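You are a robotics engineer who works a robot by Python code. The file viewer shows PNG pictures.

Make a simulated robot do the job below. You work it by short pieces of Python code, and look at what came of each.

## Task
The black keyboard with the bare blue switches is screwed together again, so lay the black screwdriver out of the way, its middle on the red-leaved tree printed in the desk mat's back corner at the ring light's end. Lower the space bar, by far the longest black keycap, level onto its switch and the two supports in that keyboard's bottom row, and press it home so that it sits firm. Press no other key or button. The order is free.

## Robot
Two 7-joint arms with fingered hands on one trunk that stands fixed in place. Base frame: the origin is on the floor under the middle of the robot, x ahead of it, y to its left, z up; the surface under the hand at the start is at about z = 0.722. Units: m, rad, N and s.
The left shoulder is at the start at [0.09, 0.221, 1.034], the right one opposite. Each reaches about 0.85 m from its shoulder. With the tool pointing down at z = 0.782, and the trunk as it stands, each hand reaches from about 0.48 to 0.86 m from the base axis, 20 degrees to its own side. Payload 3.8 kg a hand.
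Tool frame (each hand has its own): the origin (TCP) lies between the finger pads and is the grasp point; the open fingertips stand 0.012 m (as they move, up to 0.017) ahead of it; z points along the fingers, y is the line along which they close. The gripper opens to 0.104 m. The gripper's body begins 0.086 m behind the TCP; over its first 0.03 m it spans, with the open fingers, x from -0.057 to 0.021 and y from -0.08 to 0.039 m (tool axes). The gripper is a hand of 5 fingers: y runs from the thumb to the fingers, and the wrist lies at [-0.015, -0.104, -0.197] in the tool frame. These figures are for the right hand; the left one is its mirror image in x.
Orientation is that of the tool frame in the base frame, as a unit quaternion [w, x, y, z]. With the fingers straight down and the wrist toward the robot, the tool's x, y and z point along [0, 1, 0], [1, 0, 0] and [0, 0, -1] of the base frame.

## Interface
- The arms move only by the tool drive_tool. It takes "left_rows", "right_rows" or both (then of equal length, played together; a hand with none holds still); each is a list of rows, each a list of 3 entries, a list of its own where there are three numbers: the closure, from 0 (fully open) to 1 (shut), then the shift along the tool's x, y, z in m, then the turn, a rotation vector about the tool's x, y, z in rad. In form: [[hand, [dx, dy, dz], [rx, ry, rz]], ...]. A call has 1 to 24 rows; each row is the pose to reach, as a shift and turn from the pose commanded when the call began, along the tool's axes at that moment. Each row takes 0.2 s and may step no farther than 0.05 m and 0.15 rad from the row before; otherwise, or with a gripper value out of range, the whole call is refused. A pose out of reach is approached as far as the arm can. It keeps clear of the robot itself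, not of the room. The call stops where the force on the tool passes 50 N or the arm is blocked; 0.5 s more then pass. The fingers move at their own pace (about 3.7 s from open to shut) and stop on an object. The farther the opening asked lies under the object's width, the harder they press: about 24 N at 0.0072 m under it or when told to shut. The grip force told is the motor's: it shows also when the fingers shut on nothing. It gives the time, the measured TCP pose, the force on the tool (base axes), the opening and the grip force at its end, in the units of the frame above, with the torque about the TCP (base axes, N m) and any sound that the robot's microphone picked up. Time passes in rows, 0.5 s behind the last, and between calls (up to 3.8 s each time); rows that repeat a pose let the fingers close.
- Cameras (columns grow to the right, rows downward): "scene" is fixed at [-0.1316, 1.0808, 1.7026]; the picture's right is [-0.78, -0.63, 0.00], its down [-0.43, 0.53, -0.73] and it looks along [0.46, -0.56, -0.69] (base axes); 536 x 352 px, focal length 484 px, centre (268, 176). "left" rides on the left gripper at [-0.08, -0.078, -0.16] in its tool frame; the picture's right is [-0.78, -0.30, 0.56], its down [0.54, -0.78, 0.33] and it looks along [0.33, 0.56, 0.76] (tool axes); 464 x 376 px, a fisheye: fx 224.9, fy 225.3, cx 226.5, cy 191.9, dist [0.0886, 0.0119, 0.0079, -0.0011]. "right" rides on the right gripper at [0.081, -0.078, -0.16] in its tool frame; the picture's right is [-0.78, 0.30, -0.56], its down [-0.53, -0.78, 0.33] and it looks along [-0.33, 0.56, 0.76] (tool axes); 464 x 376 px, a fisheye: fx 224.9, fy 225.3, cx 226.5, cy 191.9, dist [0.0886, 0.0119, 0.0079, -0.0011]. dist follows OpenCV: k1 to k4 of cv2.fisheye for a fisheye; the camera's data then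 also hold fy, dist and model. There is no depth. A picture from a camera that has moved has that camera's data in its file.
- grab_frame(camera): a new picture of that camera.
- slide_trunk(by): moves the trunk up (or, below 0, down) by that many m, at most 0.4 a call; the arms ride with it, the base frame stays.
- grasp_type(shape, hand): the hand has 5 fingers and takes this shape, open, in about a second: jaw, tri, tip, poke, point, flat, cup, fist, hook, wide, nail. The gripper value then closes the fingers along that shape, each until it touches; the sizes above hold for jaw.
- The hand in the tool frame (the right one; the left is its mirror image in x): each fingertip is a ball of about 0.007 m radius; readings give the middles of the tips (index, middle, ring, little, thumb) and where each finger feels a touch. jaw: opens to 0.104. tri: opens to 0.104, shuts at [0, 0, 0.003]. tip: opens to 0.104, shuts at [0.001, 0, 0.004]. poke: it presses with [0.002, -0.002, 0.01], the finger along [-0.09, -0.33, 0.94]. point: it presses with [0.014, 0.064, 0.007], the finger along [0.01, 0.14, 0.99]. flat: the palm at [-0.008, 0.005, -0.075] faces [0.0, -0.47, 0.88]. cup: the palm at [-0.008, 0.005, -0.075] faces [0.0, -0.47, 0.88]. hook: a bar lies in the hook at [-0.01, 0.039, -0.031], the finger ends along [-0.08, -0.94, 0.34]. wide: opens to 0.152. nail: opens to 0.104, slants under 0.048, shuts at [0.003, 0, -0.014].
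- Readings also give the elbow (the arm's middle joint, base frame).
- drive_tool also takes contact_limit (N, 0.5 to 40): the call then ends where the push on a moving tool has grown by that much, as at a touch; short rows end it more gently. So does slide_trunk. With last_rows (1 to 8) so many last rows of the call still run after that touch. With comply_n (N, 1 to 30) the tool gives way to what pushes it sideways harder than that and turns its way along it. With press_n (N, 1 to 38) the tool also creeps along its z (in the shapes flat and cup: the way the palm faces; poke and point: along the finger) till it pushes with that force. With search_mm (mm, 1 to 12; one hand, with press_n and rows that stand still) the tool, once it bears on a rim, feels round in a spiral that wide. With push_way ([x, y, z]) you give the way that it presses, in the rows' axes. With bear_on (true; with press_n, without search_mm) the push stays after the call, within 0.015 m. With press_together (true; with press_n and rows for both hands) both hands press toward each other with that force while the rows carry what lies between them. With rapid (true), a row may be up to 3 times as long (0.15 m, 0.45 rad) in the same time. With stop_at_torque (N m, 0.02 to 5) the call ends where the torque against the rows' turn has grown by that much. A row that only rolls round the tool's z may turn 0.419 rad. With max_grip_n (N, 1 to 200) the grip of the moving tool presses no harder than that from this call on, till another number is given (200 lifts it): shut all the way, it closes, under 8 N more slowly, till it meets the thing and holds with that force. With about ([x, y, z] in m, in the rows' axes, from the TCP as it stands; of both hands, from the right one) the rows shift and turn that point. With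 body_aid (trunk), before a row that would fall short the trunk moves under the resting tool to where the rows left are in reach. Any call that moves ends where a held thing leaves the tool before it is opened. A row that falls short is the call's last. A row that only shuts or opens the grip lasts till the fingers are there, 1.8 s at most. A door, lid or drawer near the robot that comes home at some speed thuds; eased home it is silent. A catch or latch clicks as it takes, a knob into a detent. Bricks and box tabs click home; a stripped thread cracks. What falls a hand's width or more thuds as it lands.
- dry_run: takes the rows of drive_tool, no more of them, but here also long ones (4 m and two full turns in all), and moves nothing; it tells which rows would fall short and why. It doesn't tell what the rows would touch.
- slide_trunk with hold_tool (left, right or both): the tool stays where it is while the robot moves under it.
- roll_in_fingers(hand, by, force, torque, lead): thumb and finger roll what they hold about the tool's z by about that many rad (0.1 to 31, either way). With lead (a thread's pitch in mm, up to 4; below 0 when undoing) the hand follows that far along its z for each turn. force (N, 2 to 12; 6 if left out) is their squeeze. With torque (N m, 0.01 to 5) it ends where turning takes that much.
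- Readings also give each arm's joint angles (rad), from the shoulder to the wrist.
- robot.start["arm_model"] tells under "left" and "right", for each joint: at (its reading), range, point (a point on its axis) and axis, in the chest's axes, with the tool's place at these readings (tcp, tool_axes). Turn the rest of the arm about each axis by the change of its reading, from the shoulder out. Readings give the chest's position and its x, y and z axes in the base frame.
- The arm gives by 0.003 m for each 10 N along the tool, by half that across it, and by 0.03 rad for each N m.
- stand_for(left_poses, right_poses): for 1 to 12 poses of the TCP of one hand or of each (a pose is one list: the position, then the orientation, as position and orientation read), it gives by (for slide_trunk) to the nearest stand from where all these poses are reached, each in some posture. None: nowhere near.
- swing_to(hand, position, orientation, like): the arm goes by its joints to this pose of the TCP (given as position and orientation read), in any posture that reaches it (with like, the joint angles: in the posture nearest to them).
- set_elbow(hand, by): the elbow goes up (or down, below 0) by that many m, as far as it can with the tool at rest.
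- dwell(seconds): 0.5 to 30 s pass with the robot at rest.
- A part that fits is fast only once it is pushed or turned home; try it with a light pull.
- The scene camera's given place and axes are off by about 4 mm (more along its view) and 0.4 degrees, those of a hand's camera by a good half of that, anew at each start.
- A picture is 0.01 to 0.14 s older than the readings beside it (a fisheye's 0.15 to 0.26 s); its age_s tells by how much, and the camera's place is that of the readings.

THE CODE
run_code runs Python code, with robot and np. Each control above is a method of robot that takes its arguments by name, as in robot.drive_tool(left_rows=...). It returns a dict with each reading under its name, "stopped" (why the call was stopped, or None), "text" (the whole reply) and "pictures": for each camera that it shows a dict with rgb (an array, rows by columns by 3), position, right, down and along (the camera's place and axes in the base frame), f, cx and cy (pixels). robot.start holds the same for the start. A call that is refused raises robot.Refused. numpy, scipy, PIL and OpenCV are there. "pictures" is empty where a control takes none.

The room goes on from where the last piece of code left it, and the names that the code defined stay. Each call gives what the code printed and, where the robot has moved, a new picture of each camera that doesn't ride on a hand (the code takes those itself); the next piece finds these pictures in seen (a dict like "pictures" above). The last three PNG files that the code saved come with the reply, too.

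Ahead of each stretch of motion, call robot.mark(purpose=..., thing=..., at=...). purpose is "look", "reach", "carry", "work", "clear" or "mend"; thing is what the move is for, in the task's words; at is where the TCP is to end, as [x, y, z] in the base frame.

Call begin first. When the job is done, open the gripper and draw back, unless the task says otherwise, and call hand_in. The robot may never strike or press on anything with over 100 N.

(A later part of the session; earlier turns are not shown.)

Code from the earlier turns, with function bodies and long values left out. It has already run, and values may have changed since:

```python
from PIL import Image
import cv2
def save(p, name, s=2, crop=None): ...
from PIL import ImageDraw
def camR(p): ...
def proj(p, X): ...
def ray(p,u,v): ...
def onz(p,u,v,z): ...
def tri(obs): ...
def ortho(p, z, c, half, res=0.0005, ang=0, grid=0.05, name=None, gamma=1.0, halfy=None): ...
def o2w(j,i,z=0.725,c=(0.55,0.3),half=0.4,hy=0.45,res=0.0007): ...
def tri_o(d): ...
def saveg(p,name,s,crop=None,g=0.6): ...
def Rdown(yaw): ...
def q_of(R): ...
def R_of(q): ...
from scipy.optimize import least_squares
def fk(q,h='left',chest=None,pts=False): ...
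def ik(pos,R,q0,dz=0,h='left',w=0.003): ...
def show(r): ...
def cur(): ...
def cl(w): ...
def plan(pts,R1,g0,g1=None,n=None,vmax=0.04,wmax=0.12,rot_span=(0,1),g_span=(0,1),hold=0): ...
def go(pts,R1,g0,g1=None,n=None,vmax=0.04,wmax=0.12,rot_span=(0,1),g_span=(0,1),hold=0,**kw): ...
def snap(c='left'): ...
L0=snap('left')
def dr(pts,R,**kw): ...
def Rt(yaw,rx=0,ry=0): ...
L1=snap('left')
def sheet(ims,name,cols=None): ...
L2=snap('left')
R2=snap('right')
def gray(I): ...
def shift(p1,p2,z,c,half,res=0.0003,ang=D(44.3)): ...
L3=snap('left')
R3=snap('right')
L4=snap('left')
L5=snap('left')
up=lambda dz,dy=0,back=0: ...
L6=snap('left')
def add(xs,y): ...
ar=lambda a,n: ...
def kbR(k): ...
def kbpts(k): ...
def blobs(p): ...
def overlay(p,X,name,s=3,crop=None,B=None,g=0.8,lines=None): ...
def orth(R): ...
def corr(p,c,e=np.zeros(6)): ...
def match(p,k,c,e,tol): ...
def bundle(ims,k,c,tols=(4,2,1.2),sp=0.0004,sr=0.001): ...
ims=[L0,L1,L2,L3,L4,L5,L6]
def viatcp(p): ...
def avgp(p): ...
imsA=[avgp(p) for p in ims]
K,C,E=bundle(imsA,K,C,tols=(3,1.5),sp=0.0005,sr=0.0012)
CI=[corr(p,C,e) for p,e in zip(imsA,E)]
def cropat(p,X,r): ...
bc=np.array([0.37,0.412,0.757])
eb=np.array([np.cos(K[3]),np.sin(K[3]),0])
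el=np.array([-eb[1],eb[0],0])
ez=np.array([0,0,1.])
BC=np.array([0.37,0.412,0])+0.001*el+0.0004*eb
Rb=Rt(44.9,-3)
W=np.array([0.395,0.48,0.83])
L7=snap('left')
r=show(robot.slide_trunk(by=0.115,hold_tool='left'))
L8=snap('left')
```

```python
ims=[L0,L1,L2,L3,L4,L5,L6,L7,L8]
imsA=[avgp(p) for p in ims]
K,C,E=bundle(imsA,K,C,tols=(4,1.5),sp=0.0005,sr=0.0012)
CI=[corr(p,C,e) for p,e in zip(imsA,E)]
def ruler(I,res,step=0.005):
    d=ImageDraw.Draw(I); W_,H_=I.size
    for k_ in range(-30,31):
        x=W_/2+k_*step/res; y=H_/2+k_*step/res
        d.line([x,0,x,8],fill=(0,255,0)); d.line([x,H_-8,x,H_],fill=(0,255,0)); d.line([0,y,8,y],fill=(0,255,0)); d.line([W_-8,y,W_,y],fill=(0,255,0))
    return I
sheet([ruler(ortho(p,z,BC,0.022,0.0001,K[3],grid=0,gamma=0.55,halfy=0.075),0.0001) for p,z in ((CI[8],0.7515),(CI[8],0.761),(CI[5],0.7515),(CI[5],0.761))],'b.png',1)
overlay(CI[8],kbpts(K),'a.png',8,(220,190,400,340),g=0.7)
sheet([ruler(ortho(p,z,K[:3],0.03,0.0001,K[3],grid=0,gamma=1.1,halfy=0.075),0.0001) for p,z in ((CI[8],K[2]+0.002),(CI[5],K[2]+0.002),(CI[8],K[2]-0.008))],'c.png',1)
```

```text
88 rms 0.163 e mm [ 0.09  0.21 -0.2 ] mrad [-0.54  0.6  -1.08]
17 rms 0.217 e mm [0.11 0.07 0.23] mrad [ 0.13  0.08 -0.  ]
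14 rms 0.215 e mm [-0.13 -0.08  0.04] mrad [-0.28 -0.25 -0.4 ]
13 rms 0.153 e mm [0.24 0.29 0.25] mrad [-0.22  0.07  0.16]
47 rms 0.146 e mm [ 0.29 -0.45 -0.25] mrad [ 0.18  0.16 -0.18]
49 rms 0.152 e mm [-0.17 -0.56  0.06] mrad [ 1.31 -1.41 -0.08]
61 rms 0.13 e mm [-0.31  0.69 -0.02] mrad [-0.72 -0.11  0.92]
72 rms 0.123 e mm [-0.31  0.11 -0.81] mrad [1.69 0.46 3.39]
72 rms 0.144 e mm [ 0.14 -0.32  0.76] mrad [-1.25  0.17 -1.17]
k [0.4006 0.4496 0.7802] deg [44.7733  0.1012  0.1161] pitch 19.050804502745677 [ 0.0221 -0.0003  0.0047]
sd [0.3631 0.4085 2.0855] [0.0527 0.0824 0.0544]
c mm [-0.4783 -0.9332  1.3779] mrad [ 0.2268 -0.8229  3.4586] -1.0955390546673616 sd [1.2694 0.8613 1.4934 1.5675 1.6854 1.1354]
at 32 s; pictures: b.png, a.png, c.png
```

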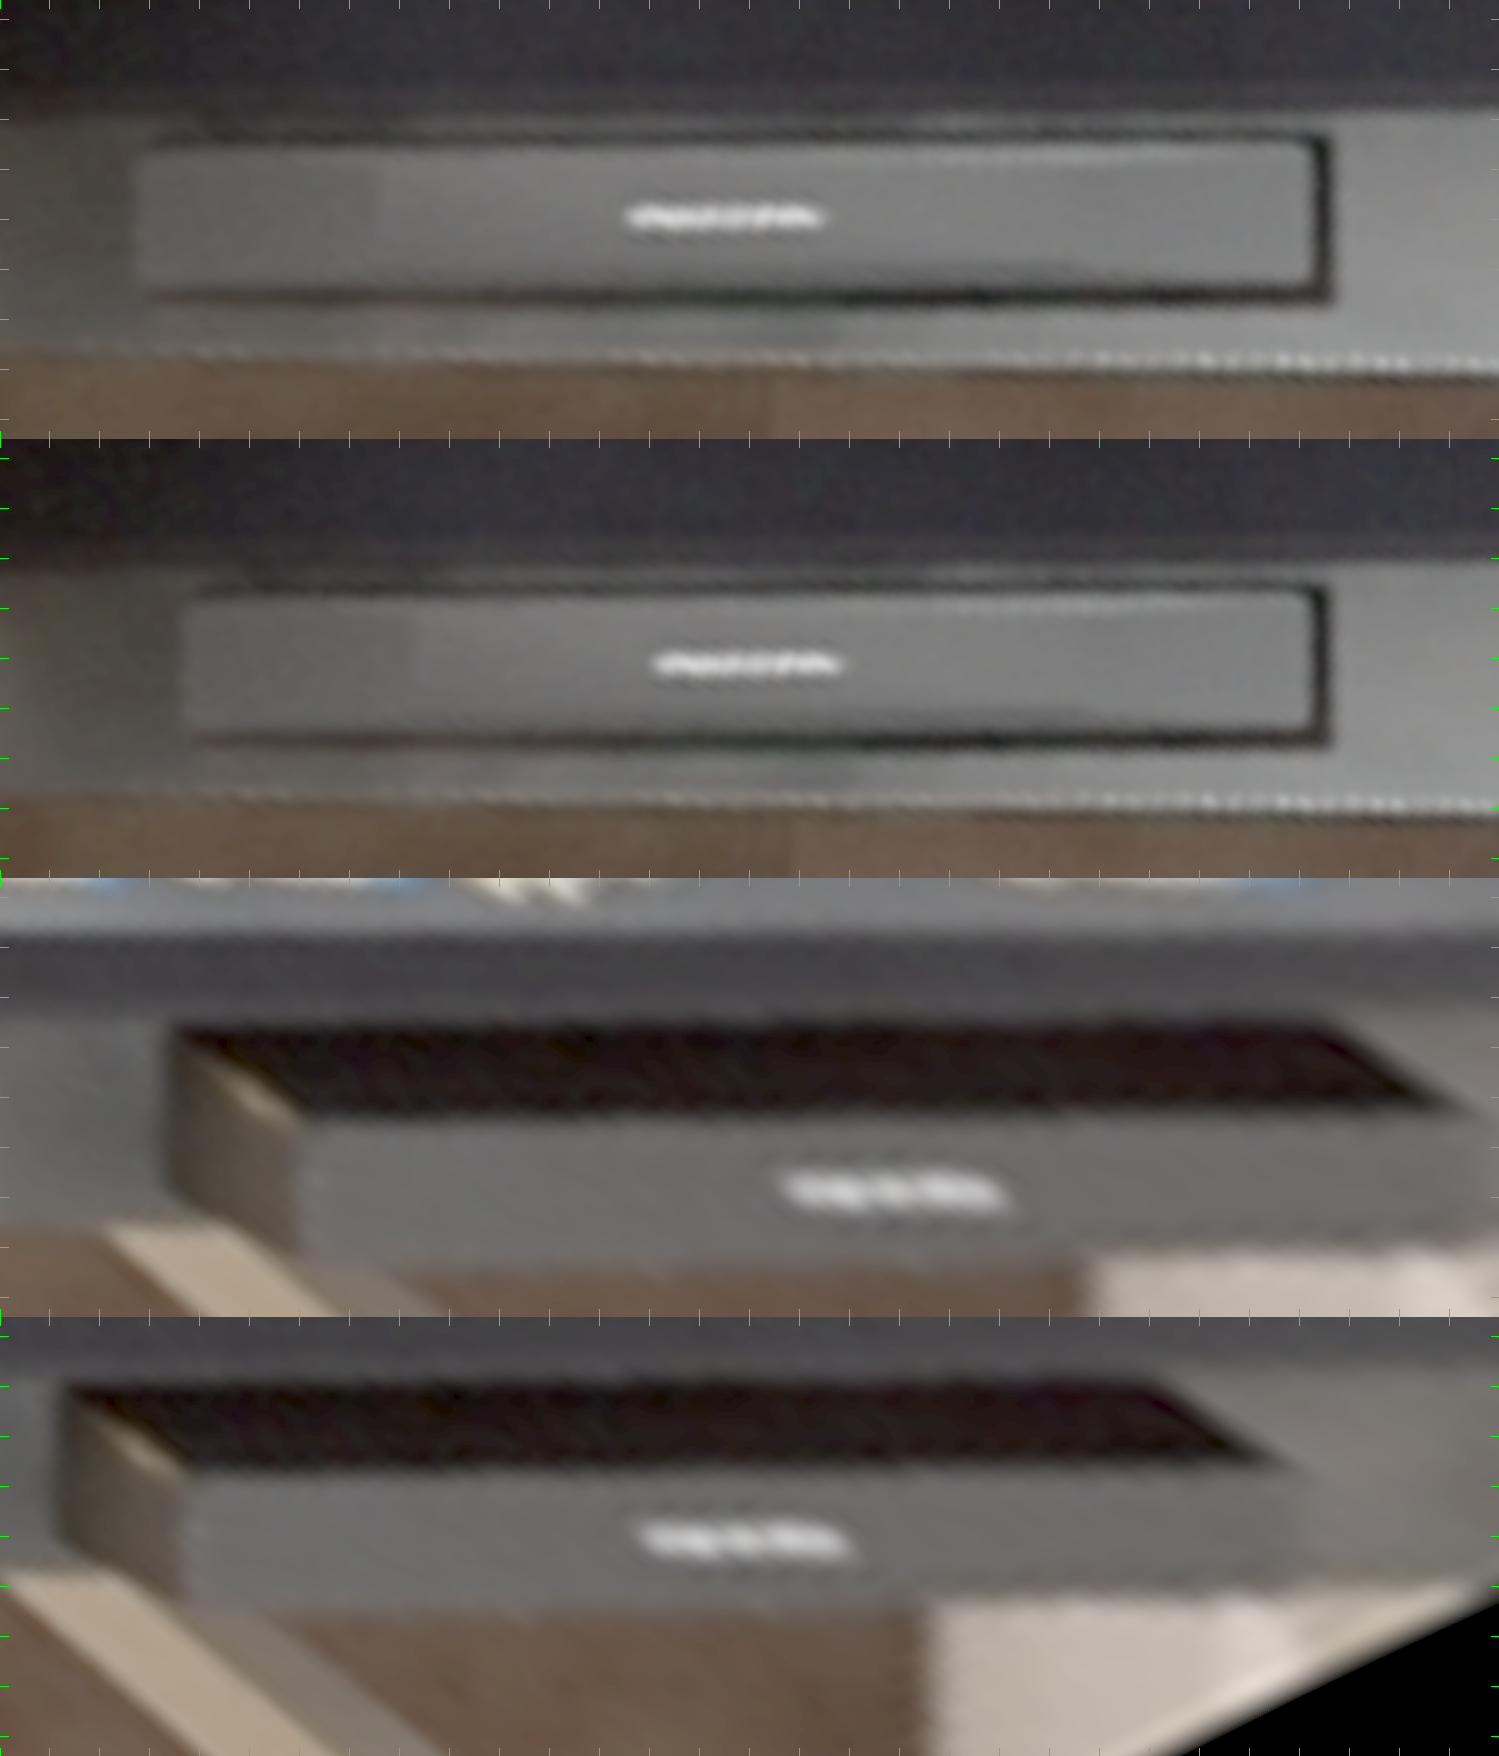

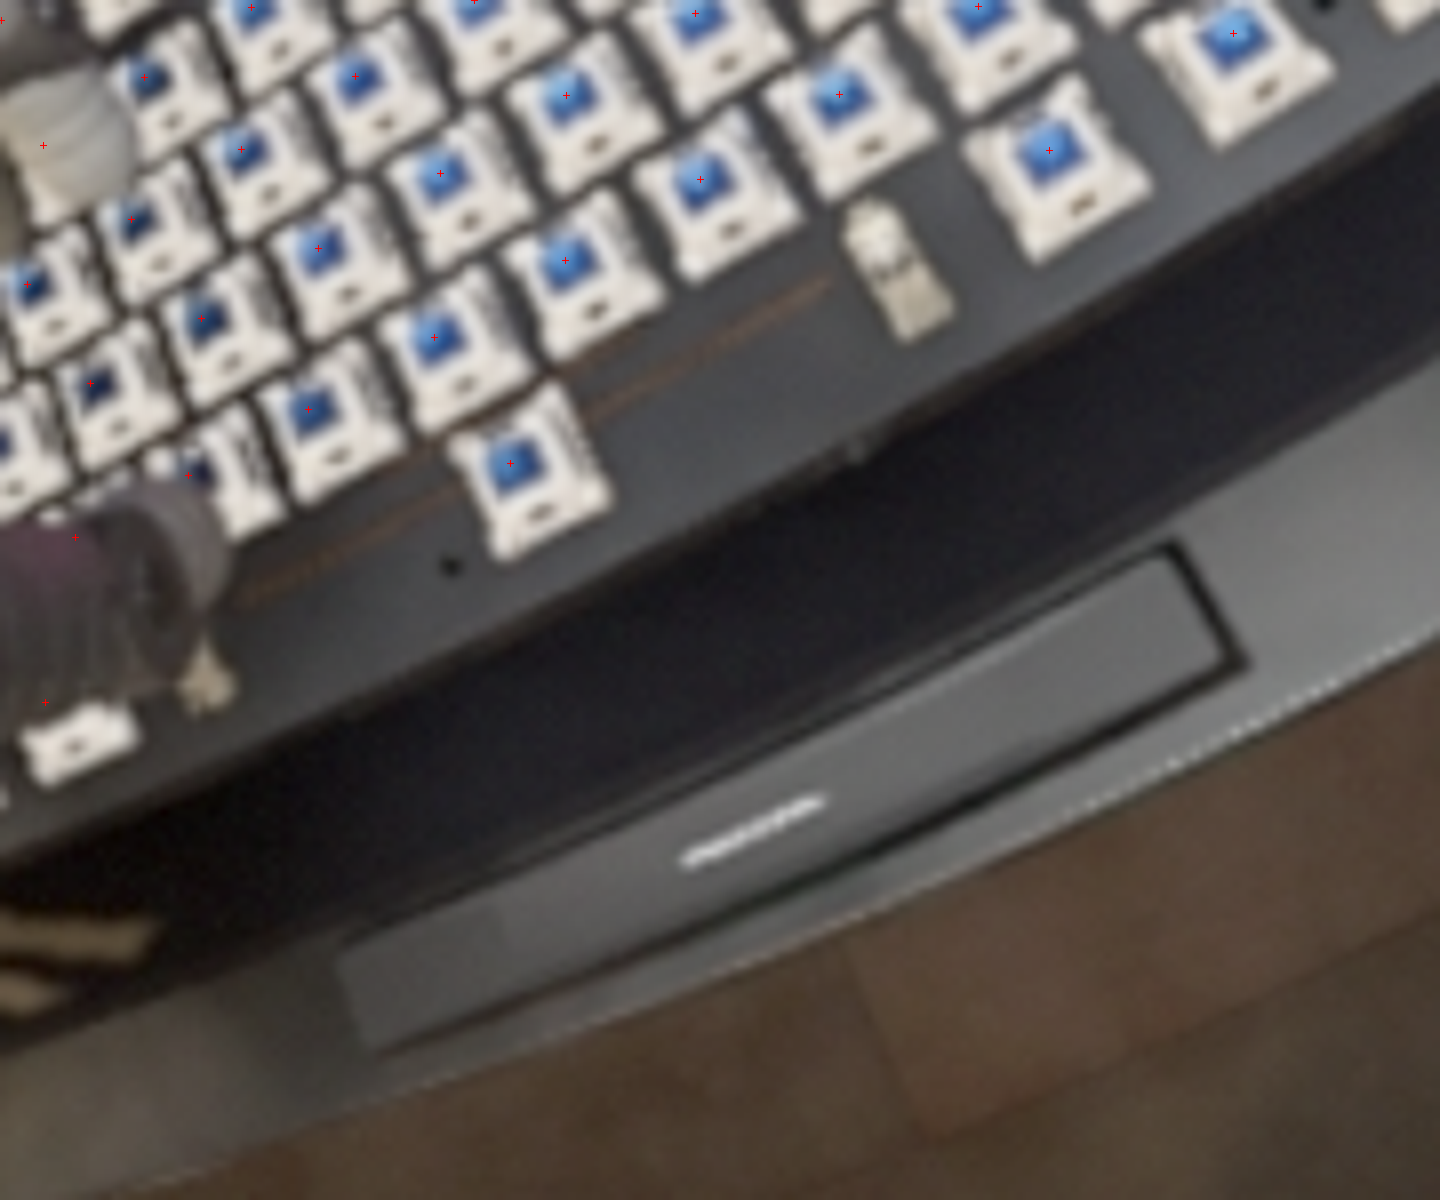

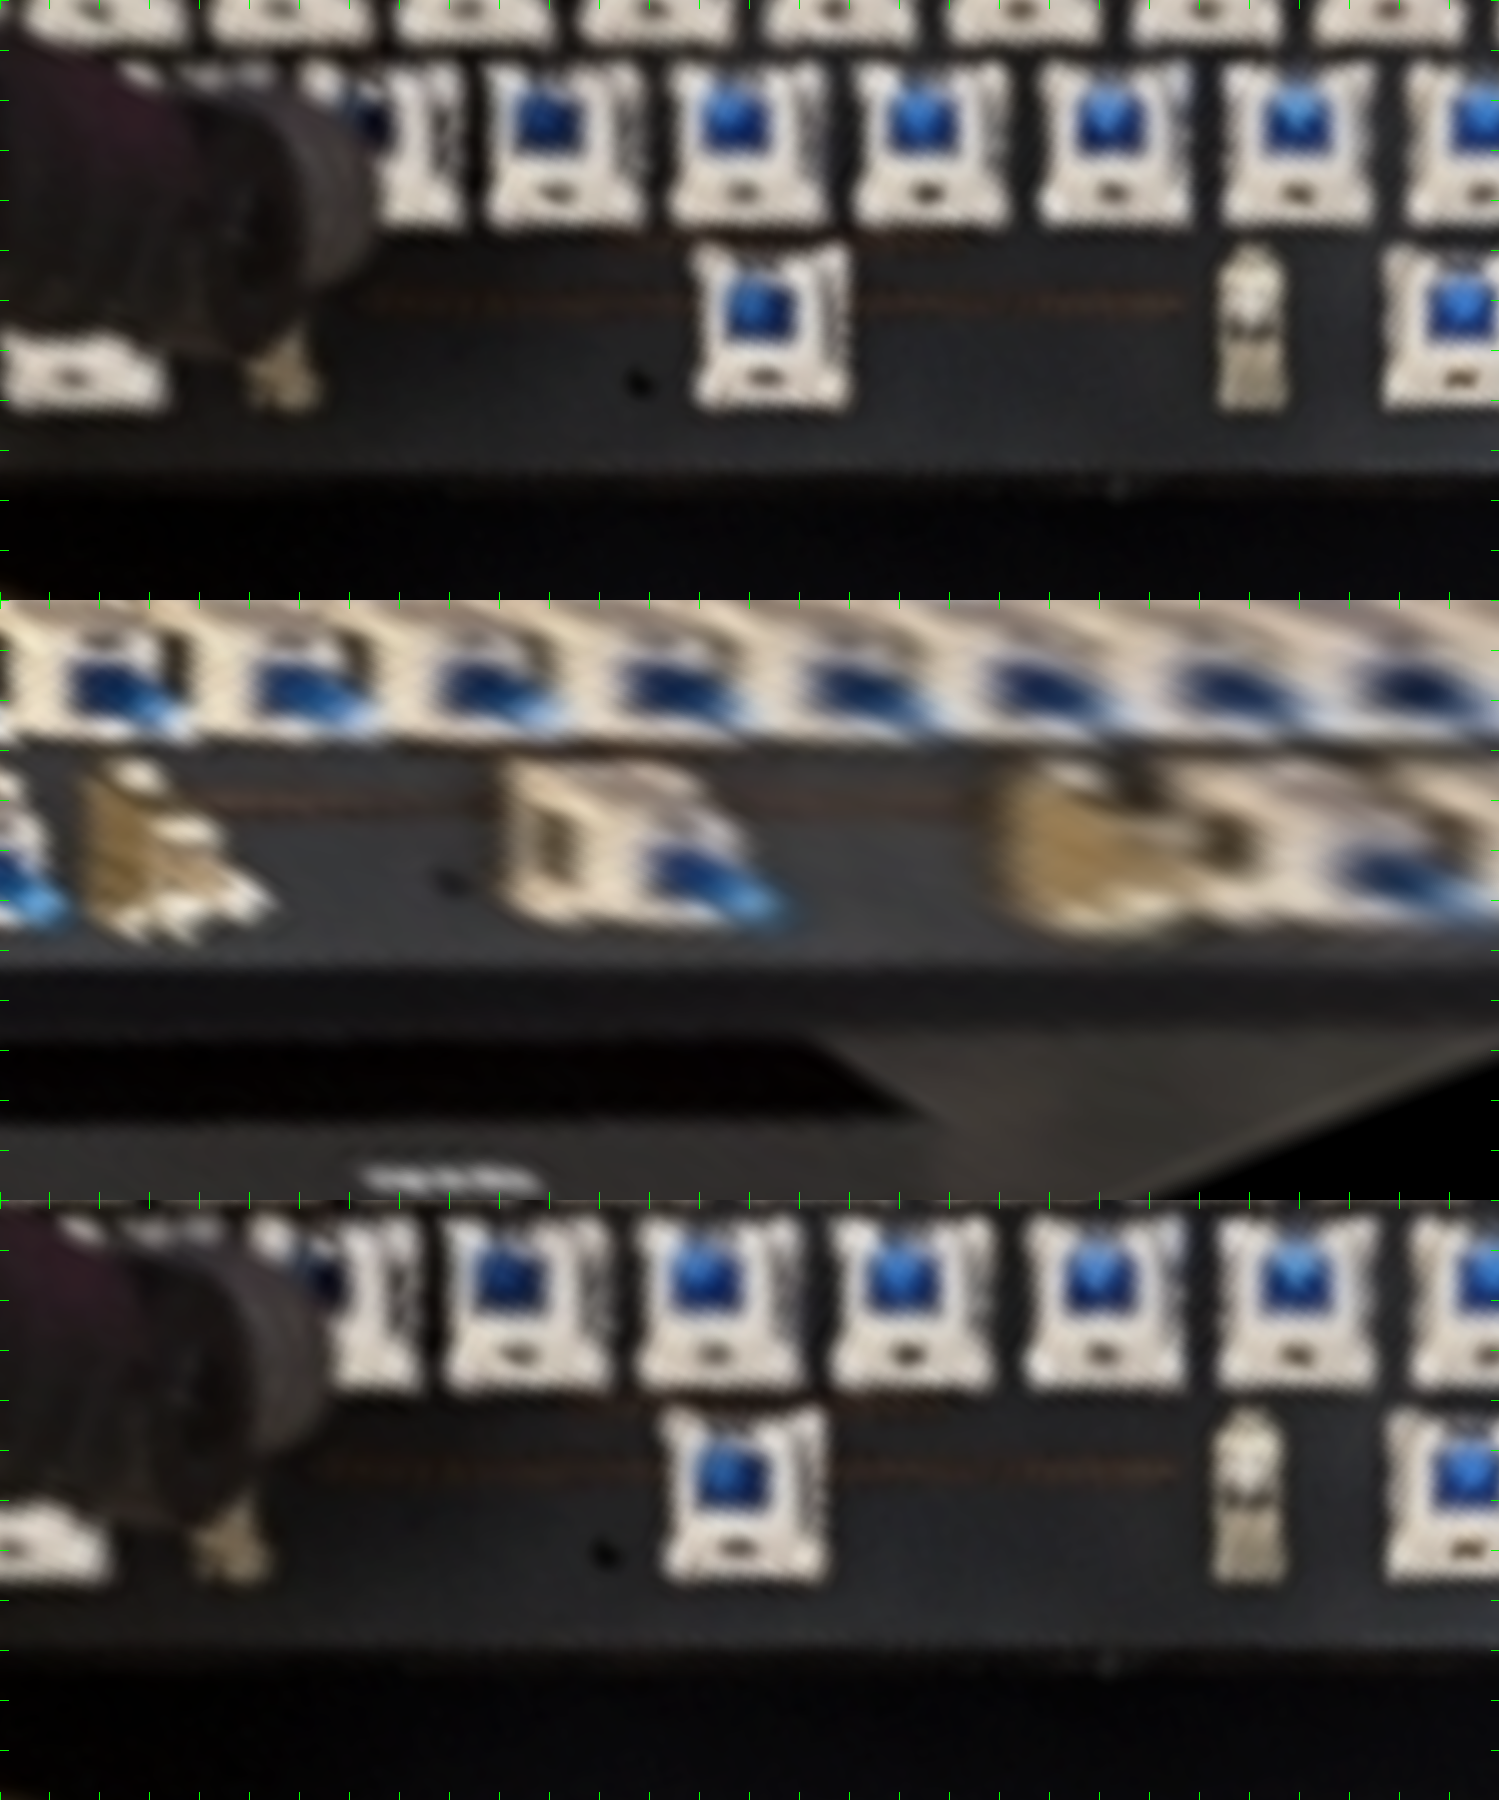

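```python
def planeview(p,O,ex,ey,xr,yr,res=0.0002,g=0.7,step=0.01):
    xs=np.arange(xr[0],xr[1],res); ys=np.arange(yr[0],yr[1],res); XX,YY=np.meshgrid(xs,ys)
    X=O+XX.reshape(-1,1)*ex+YY.reshape(-1,1)*ey
    uv=proj(p,X).astype(np.float32)
    im=cv2.remap(np.asarray(p['rgb']).astype(np.uint8),uv[:,0].reshape(XX.shape),uv[:,1].reshape(XX.shape),cv2.INTER_CUBIC)
    I=Image.fromarray((255*(im/255.)**g).astype(np.uint8)); d=ImageDraw.Draw(I)
    if step:
      for x in np.arange(np.ceil(xr[0]/step),xr[1]/step)*step:
        for y in np.arange(np.ceil(yr[0]/step),yr[1]/step)*step:
            a=(x-xr[0])/res; b=(y-yr[0])/res; d.line([a-2,b,a+2,b],fill=(0,255,0)); d.line([a,b-2,a,b+2],fill=(0,255,0))
            d.text((a,0),f"{x*1000:.0f}",fill=(255,255,0)); d.text((0,b),f"{y*1000:.0f}",fill=(255,255,0))
    return I
sheet([planeview(p,p['tcp']+p['Rt']@[-0.009,0,0],p['Rt'][:,1],p['Rt'][:,2],(-0.04,0.08),(-0.08,0.025)) for p in (L2,R2,L3,R3)],'a.png',2)
print((K[:3]-BC)@eb,(K[:3]-BC)@el)
```

```text
0.04777163761816146 0.004109429607717758
at 32 s; pictures: a.png
```

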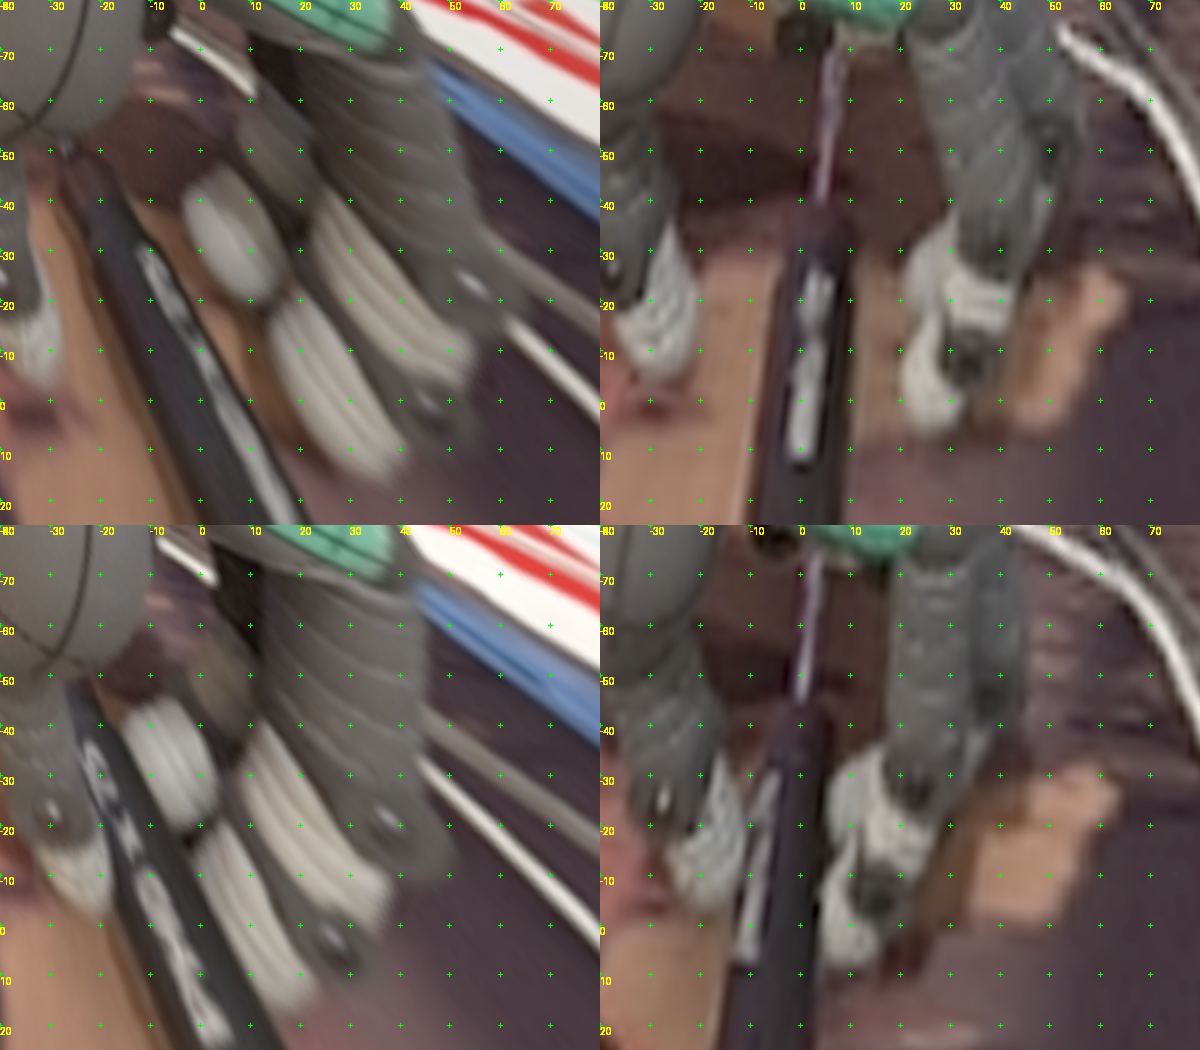

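```python
Rb=Rt(45.0,-3.5)
GB=BC+0.0024*el-0.001*eb
robot.mark(purpose='reach',thing='space bar',at=[float(v) for v in GB+0.766*ez])
r=go([GB+0.81*ez,GB+0.779*ez],Rb,cl(0.03),cl(0.023),n=10,g_span=(0,0.5))
L9=snap('left')
def pnp(p,tols=(4,1.5,1.0),verbose=True):
    pa=avgp(p); e=np.zeros(6); X=kbpts(K)
    for tol in tols:
        m=match(pa,K,C,e,tol)
        s=least_squares(lambda e:np.r_[(proj(corr(pa,C,e),X[m[:,0].astype(int)])-m[:,1:]).ravel()/0.3,e[:3]/0.001,e[3:]/0.003],e,loss='soft_l1',f_scale=2,x_scale='jac'); e=s.x
    q=corr(pa,C,e)
    if verbose: print('pnp',len(m),'rms',round(np.std(s.fun[:-6])*0.3,3),'e',e*1e3)
    return q
# camera-in-tool transform (mean over calibrated views)
RTC=orth(sum(p['Rt'].T@camR(p).T for p in CI)); TTC=np.mean([p['Rt'].T@(p['position']-p['tcp']) for p in CI],0); print(TTC)
def vtcp(q):
    R=camR(q).T@RTC.T; return q['position']-R@TTC,R
def rep(q,O):
    p,R=vtcp(q); d=p-O; d2=q['tcp']-O
    print('vision: left %.2f back %.2f z %.2f | reading: left %.2f back %.2f z %.2f | yaw %.2f lean(back) %.2f lean(left) %.2f'%(d@el*1e3,d@eb*1e3,d[2]*1e3,d2@el*1e3,d2@eb*1e3,d2[2]*1e3,np.degrees(np.arctan2(R[1,1],R[0,1])),np.degrees(R[:,2]@eb),np.degrees(R[:,2]@el)))
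Q9=pnp(L9); rep(Q9,BC)
pv,Rv=vtcp(Q9)
overlay(Q9,pv+np.array(L9['tips'])[[0,1,4]]@Rv.T,'a.png',7,(150,150,350,310),g=0.6)
```

```text
t 34.2 stopped None pos [0.3676, 0.4155, 0.7804] yaw 44.94 z [ 0.0458  0.0373 -0.9983] F [-0.4, -0.3, 0.1] T [-0.01, -0.02, -0.02] w 0.0226 gf 0.0
   q [-0.803, 1.136, 0.543, 2.402, 0.34, -1.314, 1.485] elbow [-0.0132, 0.4916, 1.0287] tips [[-0.0081, 0.0186, 0.0041], [0.0073, 0.0168, 0.0038], [0.0248, -0.0064, -0.056], [0.0352, -0.0083, -0.0619], [-0.0003, -0.0192, 0.0029]]
    {"left joints allow a turn about the tool's z of": [4.363, -1.571]}
[-0.0795 -0.0772 -0.1591]
pnp 73 rms 0.211 e [ 0.6695  0.1289 -1.1578  0.0562 -0.1485 -1.4016]
vision: left 2.10 back -0.04 z 779.84 | reading: left 3.17 back 0.36 z 780.40 | yaw 44.91 lean(back) 3.52 lean(left) -0.27
at 34 s; pictures: scene, a.png
```

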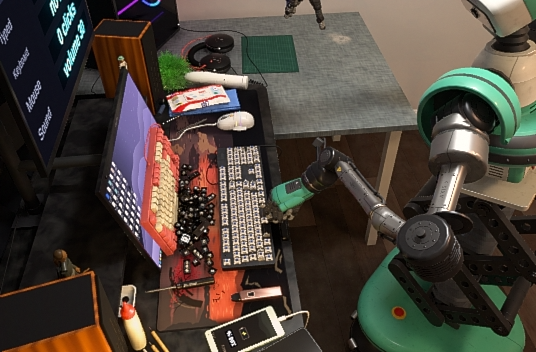

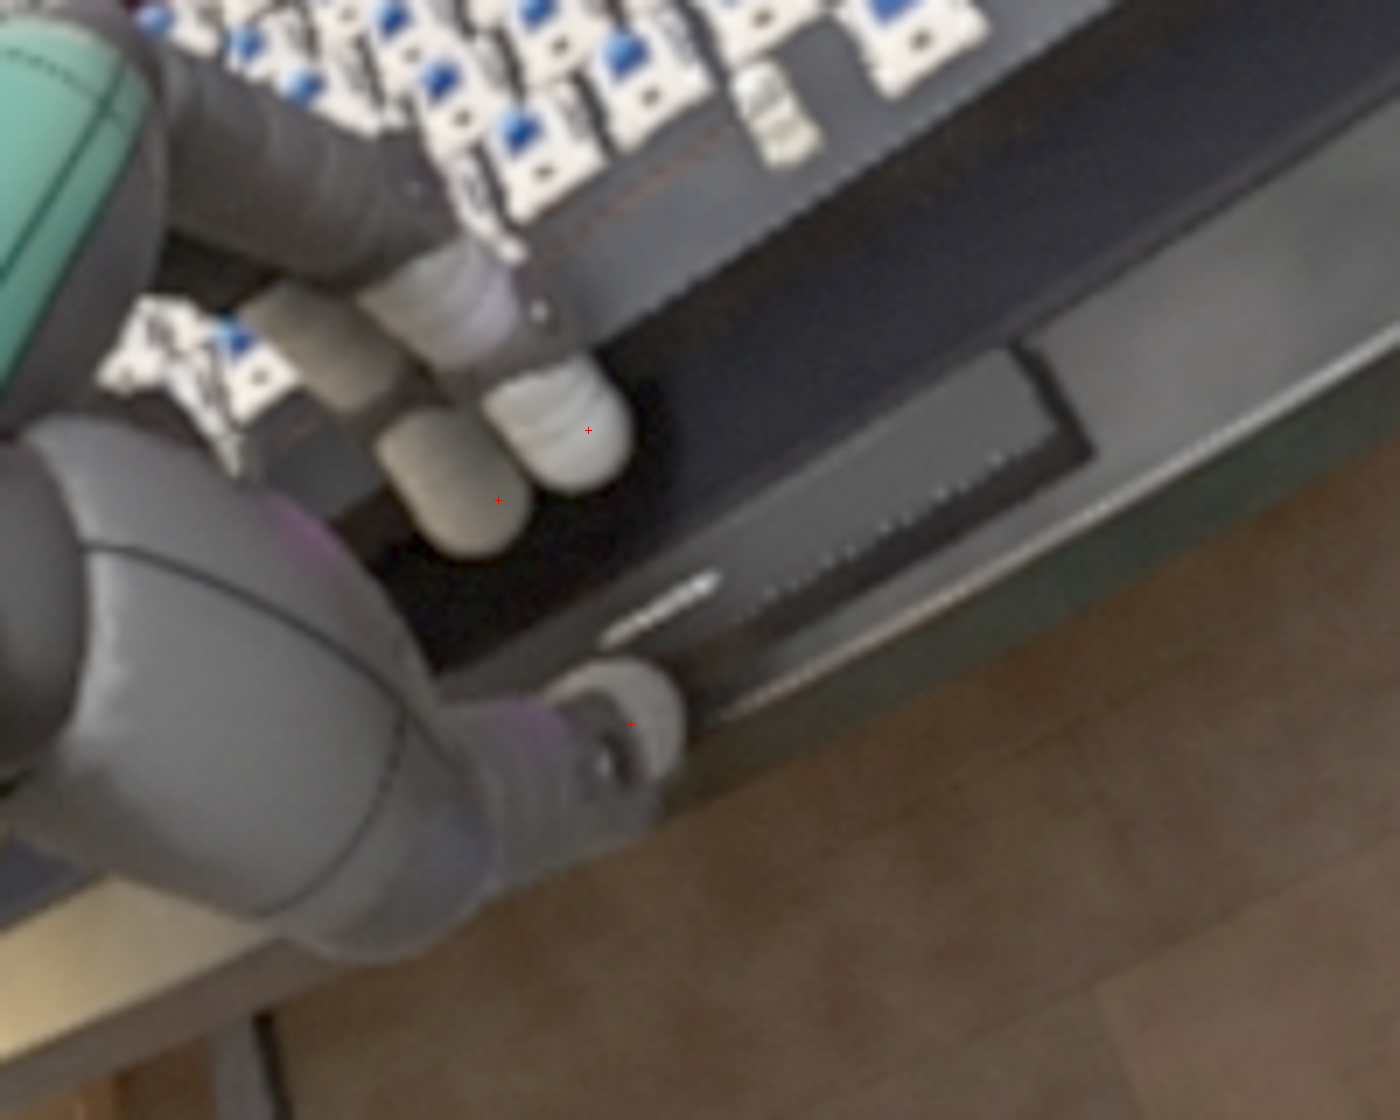

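```python
p0,R0=cur()
def rel(d,g0,g1=None,n=4,rv=None,hold=0,lin=False,**kw):
    _,R0=cur(); g1=g0 if g1 is None else g1; rows=[]
    rv=np.zeros(3) if rv is None else R0.T@np.array(rv)
    for i in range(1,n+1):
        t=i/n; s=t if lin else 3*t*t-2*t**3
        rows.append([float(g0+(g1-g0)*t),[float(v) for v in R0.T@np.array(d)*s],[float(v) for v in rv*s]])
    return show(robot.drive_tool(left_rows=rows+[rows[-1]]*hold,**kw))
r=rel(-0.0005*el-0.0005*eb-0.0165*ez,cl(0.023),n=10,contact_limit=2)
L10=snap('left'); Q10=pnp(L10); rep(Q10,BC)
overlay(Q10,None,'a.png',7,(150,150,350,310),g=0.6)
```

```text
t 36.1 stopped stopped in row 7 (left hand): the force on the tool changed by as much as was asked; the commanded pose now lies on the row's line, as far along as the tool got pos [0.365, 0.4145, 0.7708] yaw 44.94 z [ 0.0465  0.0391 -0.9981] F [-0.7, 0.3, 0.0] T [-0.02, 0.01, 0.01] w 0.0226 gf 0.1
   q [-0.796, 1.14, 0.508, 2.388, 0.314, -1.299, 1.504] elbow [-0.0117, 0.493, 1.0273] tips [[-0.0081, 0.0186, 0.0041], [0.0073, 0.0168, 0.0038], [0.0248, -0.0064, -0.056], [0.0352, -0.0083, -0.0619], [-0.0003, -0.0192, 0.0029]]
    {"left joints allow a turn about the tool's z of": [4.363, -1.571], 'stopped in row 7 (left hand)': "the force on the tool changed by as much as was asked; the commanded pose now lies on the row's line, as far along as the tool got"}
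pnp 68 rms 0.191 e [ 0.9986 -1.1141  0.1318  1.4551 -1.7197  0.2622]
vision: left 2.82 back -0.45 z 770.62 | reading: left 4.30 back -2.19 z 770.80 | yaw 44.87 lean(back) 3.52 lean(left) -0.24
at 36 s; pictures: scene, a.png
```

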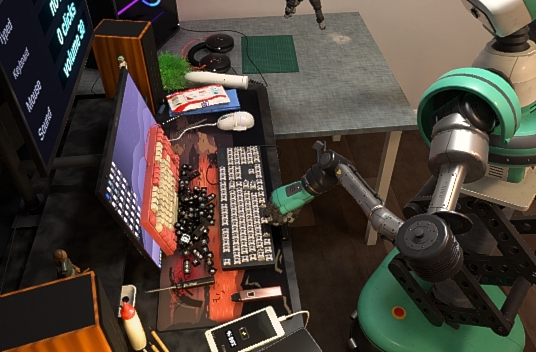

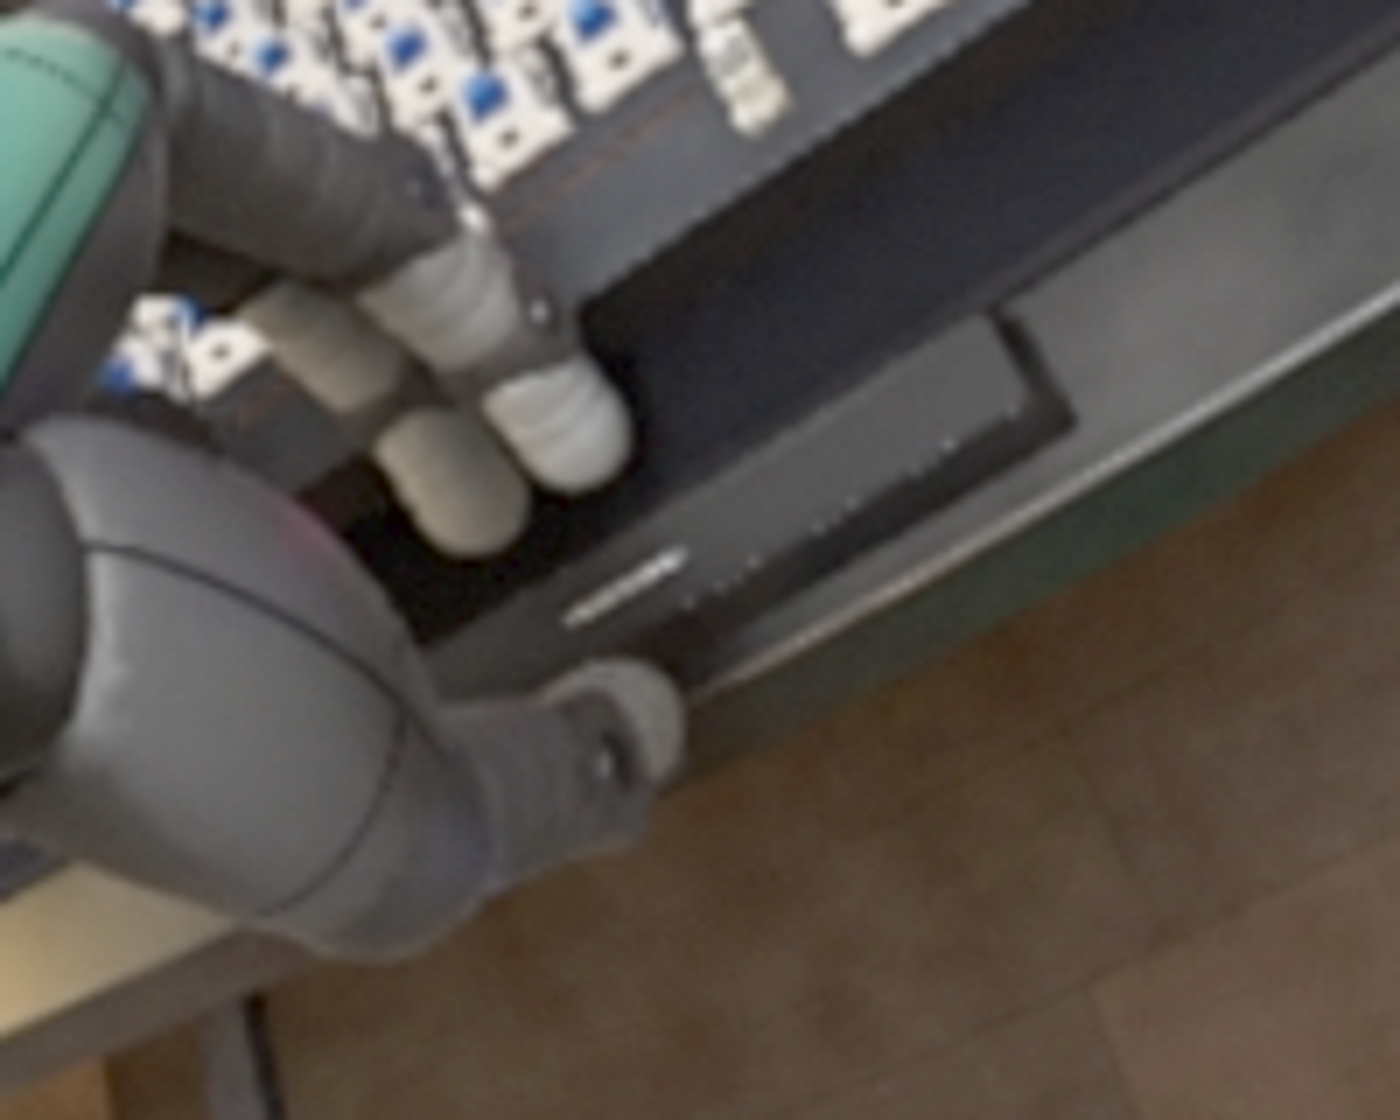

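```python
r=rel(-0.001*el-0.007*ez,cl(0.023),n=7,lin=True,contact_limit=2.8)
L10=snap('left'); Q10=pnp(L10); rep(Q10,BC)
overlay(Q10,None,'a.png',7,(150,150,350,310),g=0.6)
```

```text
t 37.4 stopped stopped in row 4 (left hand): the force on the tool changed by as much as was asked; the commanded pose now lies on the row's line, as far along as the tool got pos [0.3653, 0.4144, 0.7705] yaw 44.94 z [ 0.0492  0.0402 -0.998 ] F [0.0, -0.2, 1.8] T [0.07, -0.03, 0.0] w 0.0221 gf 0.1
   q [-0.792, 1.141, 0.503, 2.386, 0.312, -1.299, 1.506] elbow [-0.0122, 0.4958, 1.027] tips [[-0.0081, 0.0186, 0.0041], [0.0089, 0.018, 0.0041], [0.0248, -0.0064, -0.056], [0.0352, -0.0083, -0.0619], [-0.0003, -0.0192, 0.0029]]
    {'left_touch': [None, [0.0075, 0.0339, 0.0017], None, None, None], "left joints allow a turn about the tool's z of": [4.363, -1.571], 'stopped in row 4 (left hand)': "the force on the tool changed by as much as was asked; the commanded pose now lies on the row's line, as far along as the tool got"}
pnp 69 rms 0.199 e [ 0.9847 -1.2107  0.0861  1.7272 -1.4673 -0.0531]
vision: left 2.50 back -0.25 z 770.39 | reading: left 4.01 back -2.05 z 770.50 | yaw 44.90 lean(back) 3.65 lean(left) -0.26
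at 37 s; pictures: scene, a.png
```

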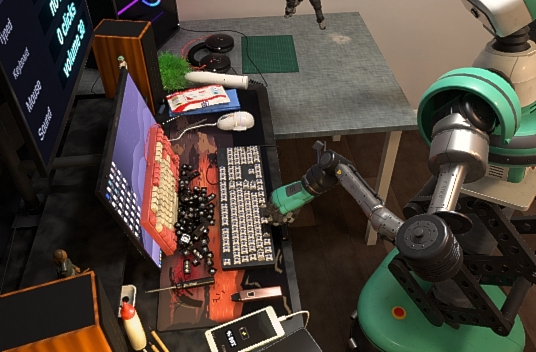

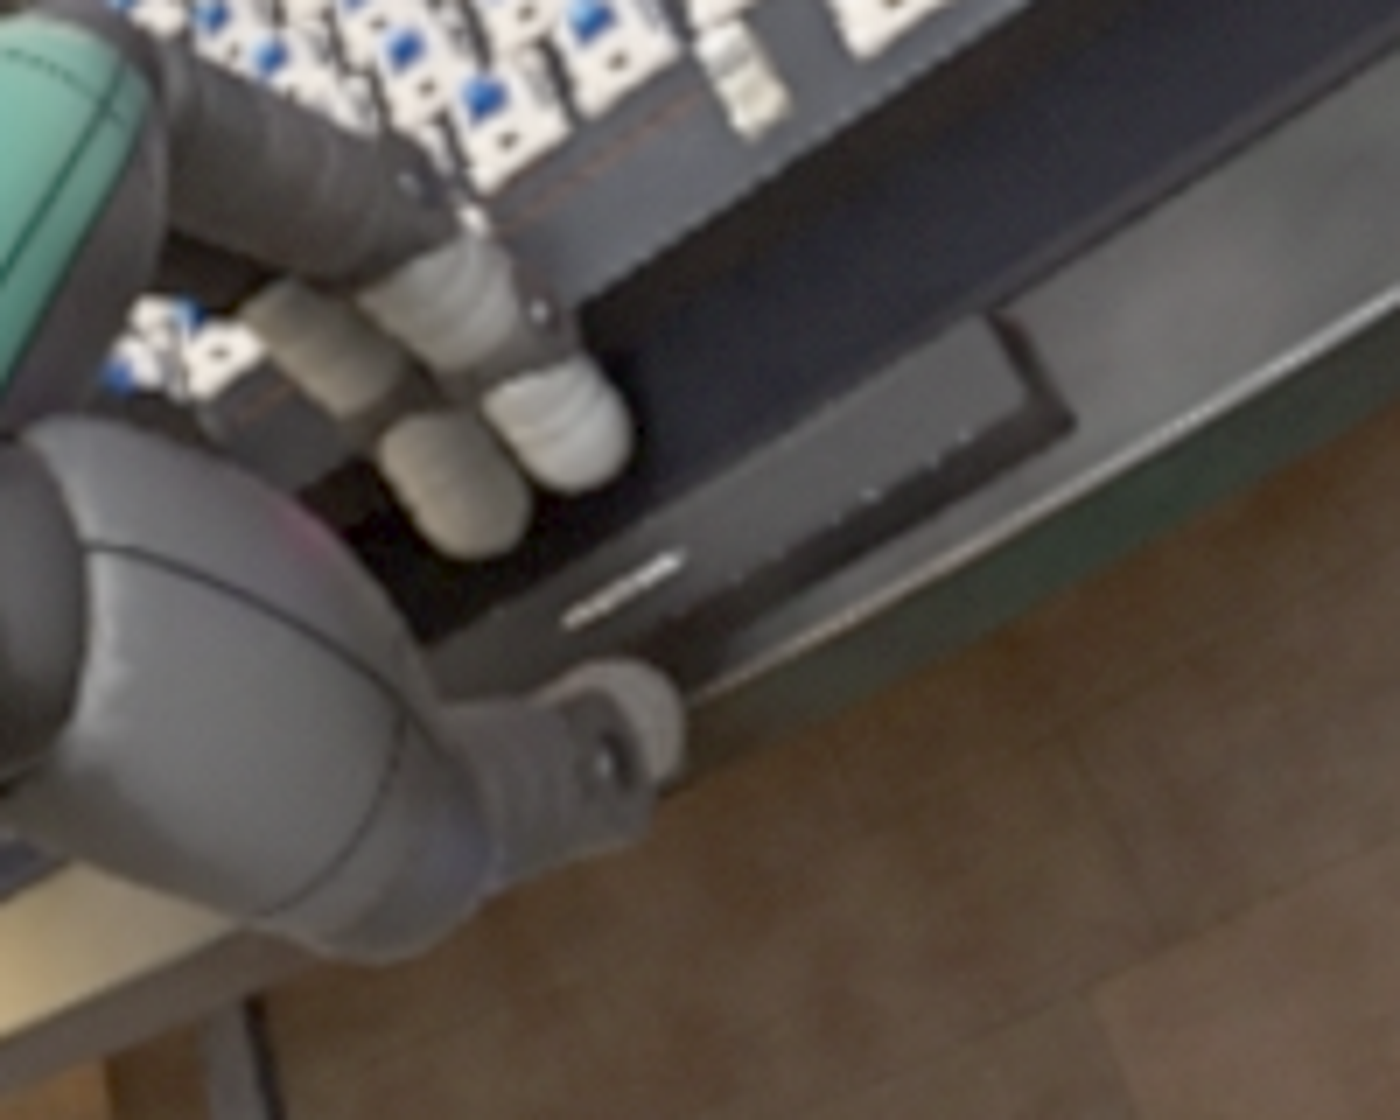

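```python
GB=BC-0.0071*el
robot.mark(purpose='mend',thing='space bar',at=[float(v) for v in GB+0.801*ez])
r=rel(-0.0105*el-0.001*eb+0.032*ez,cl(0.023),n=4)
r=show(robot.grasp_type(shape='tip',hand='left'))
robot.mark(purpose='reach',thing='space bar',at=[float(v) for v in GB+0.765*ez])
_,R0=cur()
rows=[]
for i in range(1,19):
    t=max(0,(i-13)/5); s=3*t*t-2*t**3
    rows.append([cl(0.024)*min(1,i/10),[float(v) for v in R0.T@(-0.02*s*ez)],[0,0,0]])
r=show(robot.drive_tool(left_rows=rows))
L11=snap('left'); Q11=pnp(L11); rep(Q11,BC)
pv,Rv=vtcp(Q11)
overlay(Q11,pv+np.array(L11['tips'])[[0,1,4]]@Rv.T,'a.png',7,(150,150,350,310),g=0.6)
```

```text
t 38.6 stopped None pos [0.3728, 0.4059, 0.8027] yaw 44.83 z [ 0.0466  0.0391 -0.9982] F [-0.5, -0.4, 0.1] T [0.02, 0.0, -0.01] w 0.0227 gf 0.0
   q [-0.749, 1.148, 0.565, 2.438, 0.398, -1.388, 1.463] elbow [-0.0053, 0.4951, 1.0284] tips [[-0.0081, 0.0186, 0.0041], [0.0084, 0.0191, 0.0039], [0.0248, -0.0064, -0.056], [0.0352, -0.0083, -0.0619], [-0.0003, -0.0192, 0.0029]]
    {"left joints allow a turn about the tool's z of": [4.363, -1.396]}
t 39.5 stopped None pos [0.3728, 0.4064, 0.8025] yaw 44.83 z [ 0.0466  0.0391 -0.9982] F [0.7, -0.4, 0.5] T [0.0, 0.02, 0.01] w 0.0898 gf 0.0
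   q [-0.75, 1.148, 0.567, 2.436, 0.398, -1.388, 1.463] elbow [-0.0063, 0.4921, 1.0306] tips [[0.0006, 0.0577, 0.0024], [0.0084, -0.0037, -0.0411], [0.0248, -0.0064, -0.056], [0.0352, -0.0083, -0.0619], [0.0003, -0.0578, 0.0012]]
t 48.2 stopped None pos [0.372, 0.4062, 0.7817] yaw 44.94 z [ 0.0473  0.041  -0.998 ] F [-0.2, 0.2, -0.3] T [0.03, -0.03, -0.01] w 0.0255 gf 0.0
   q [-0.773, 1.182, 0.513, 2.405, 0.351, -1.339, 1.524] elbow [-0.0055, 0.4978, 1.0331] tips [[0.0, 0.0197, 0.0039], [0.0077, -0.0037, -0.0471], [0.0248, -0.0061, -0.0552], [0.0352, -0.0083, -0.0619], [0.0, -0.0197, 0.0026]]
    {"left joints allow a turn about the tool's z of": [4.363, -1.396]}
pnp 73 rms 0.197 e [-0.0077 -1.0254 -0.3088 -0.0491 -2.2161 -0.5794]
vision: left -7.06 back -2.00 z 782.19 | reading: left -6.53 back -3.07 z 781.70 | yaw 44.95 lean(back) 3.54 lean(left) -0.20
at 48 s; pictures: scene, a.png
```

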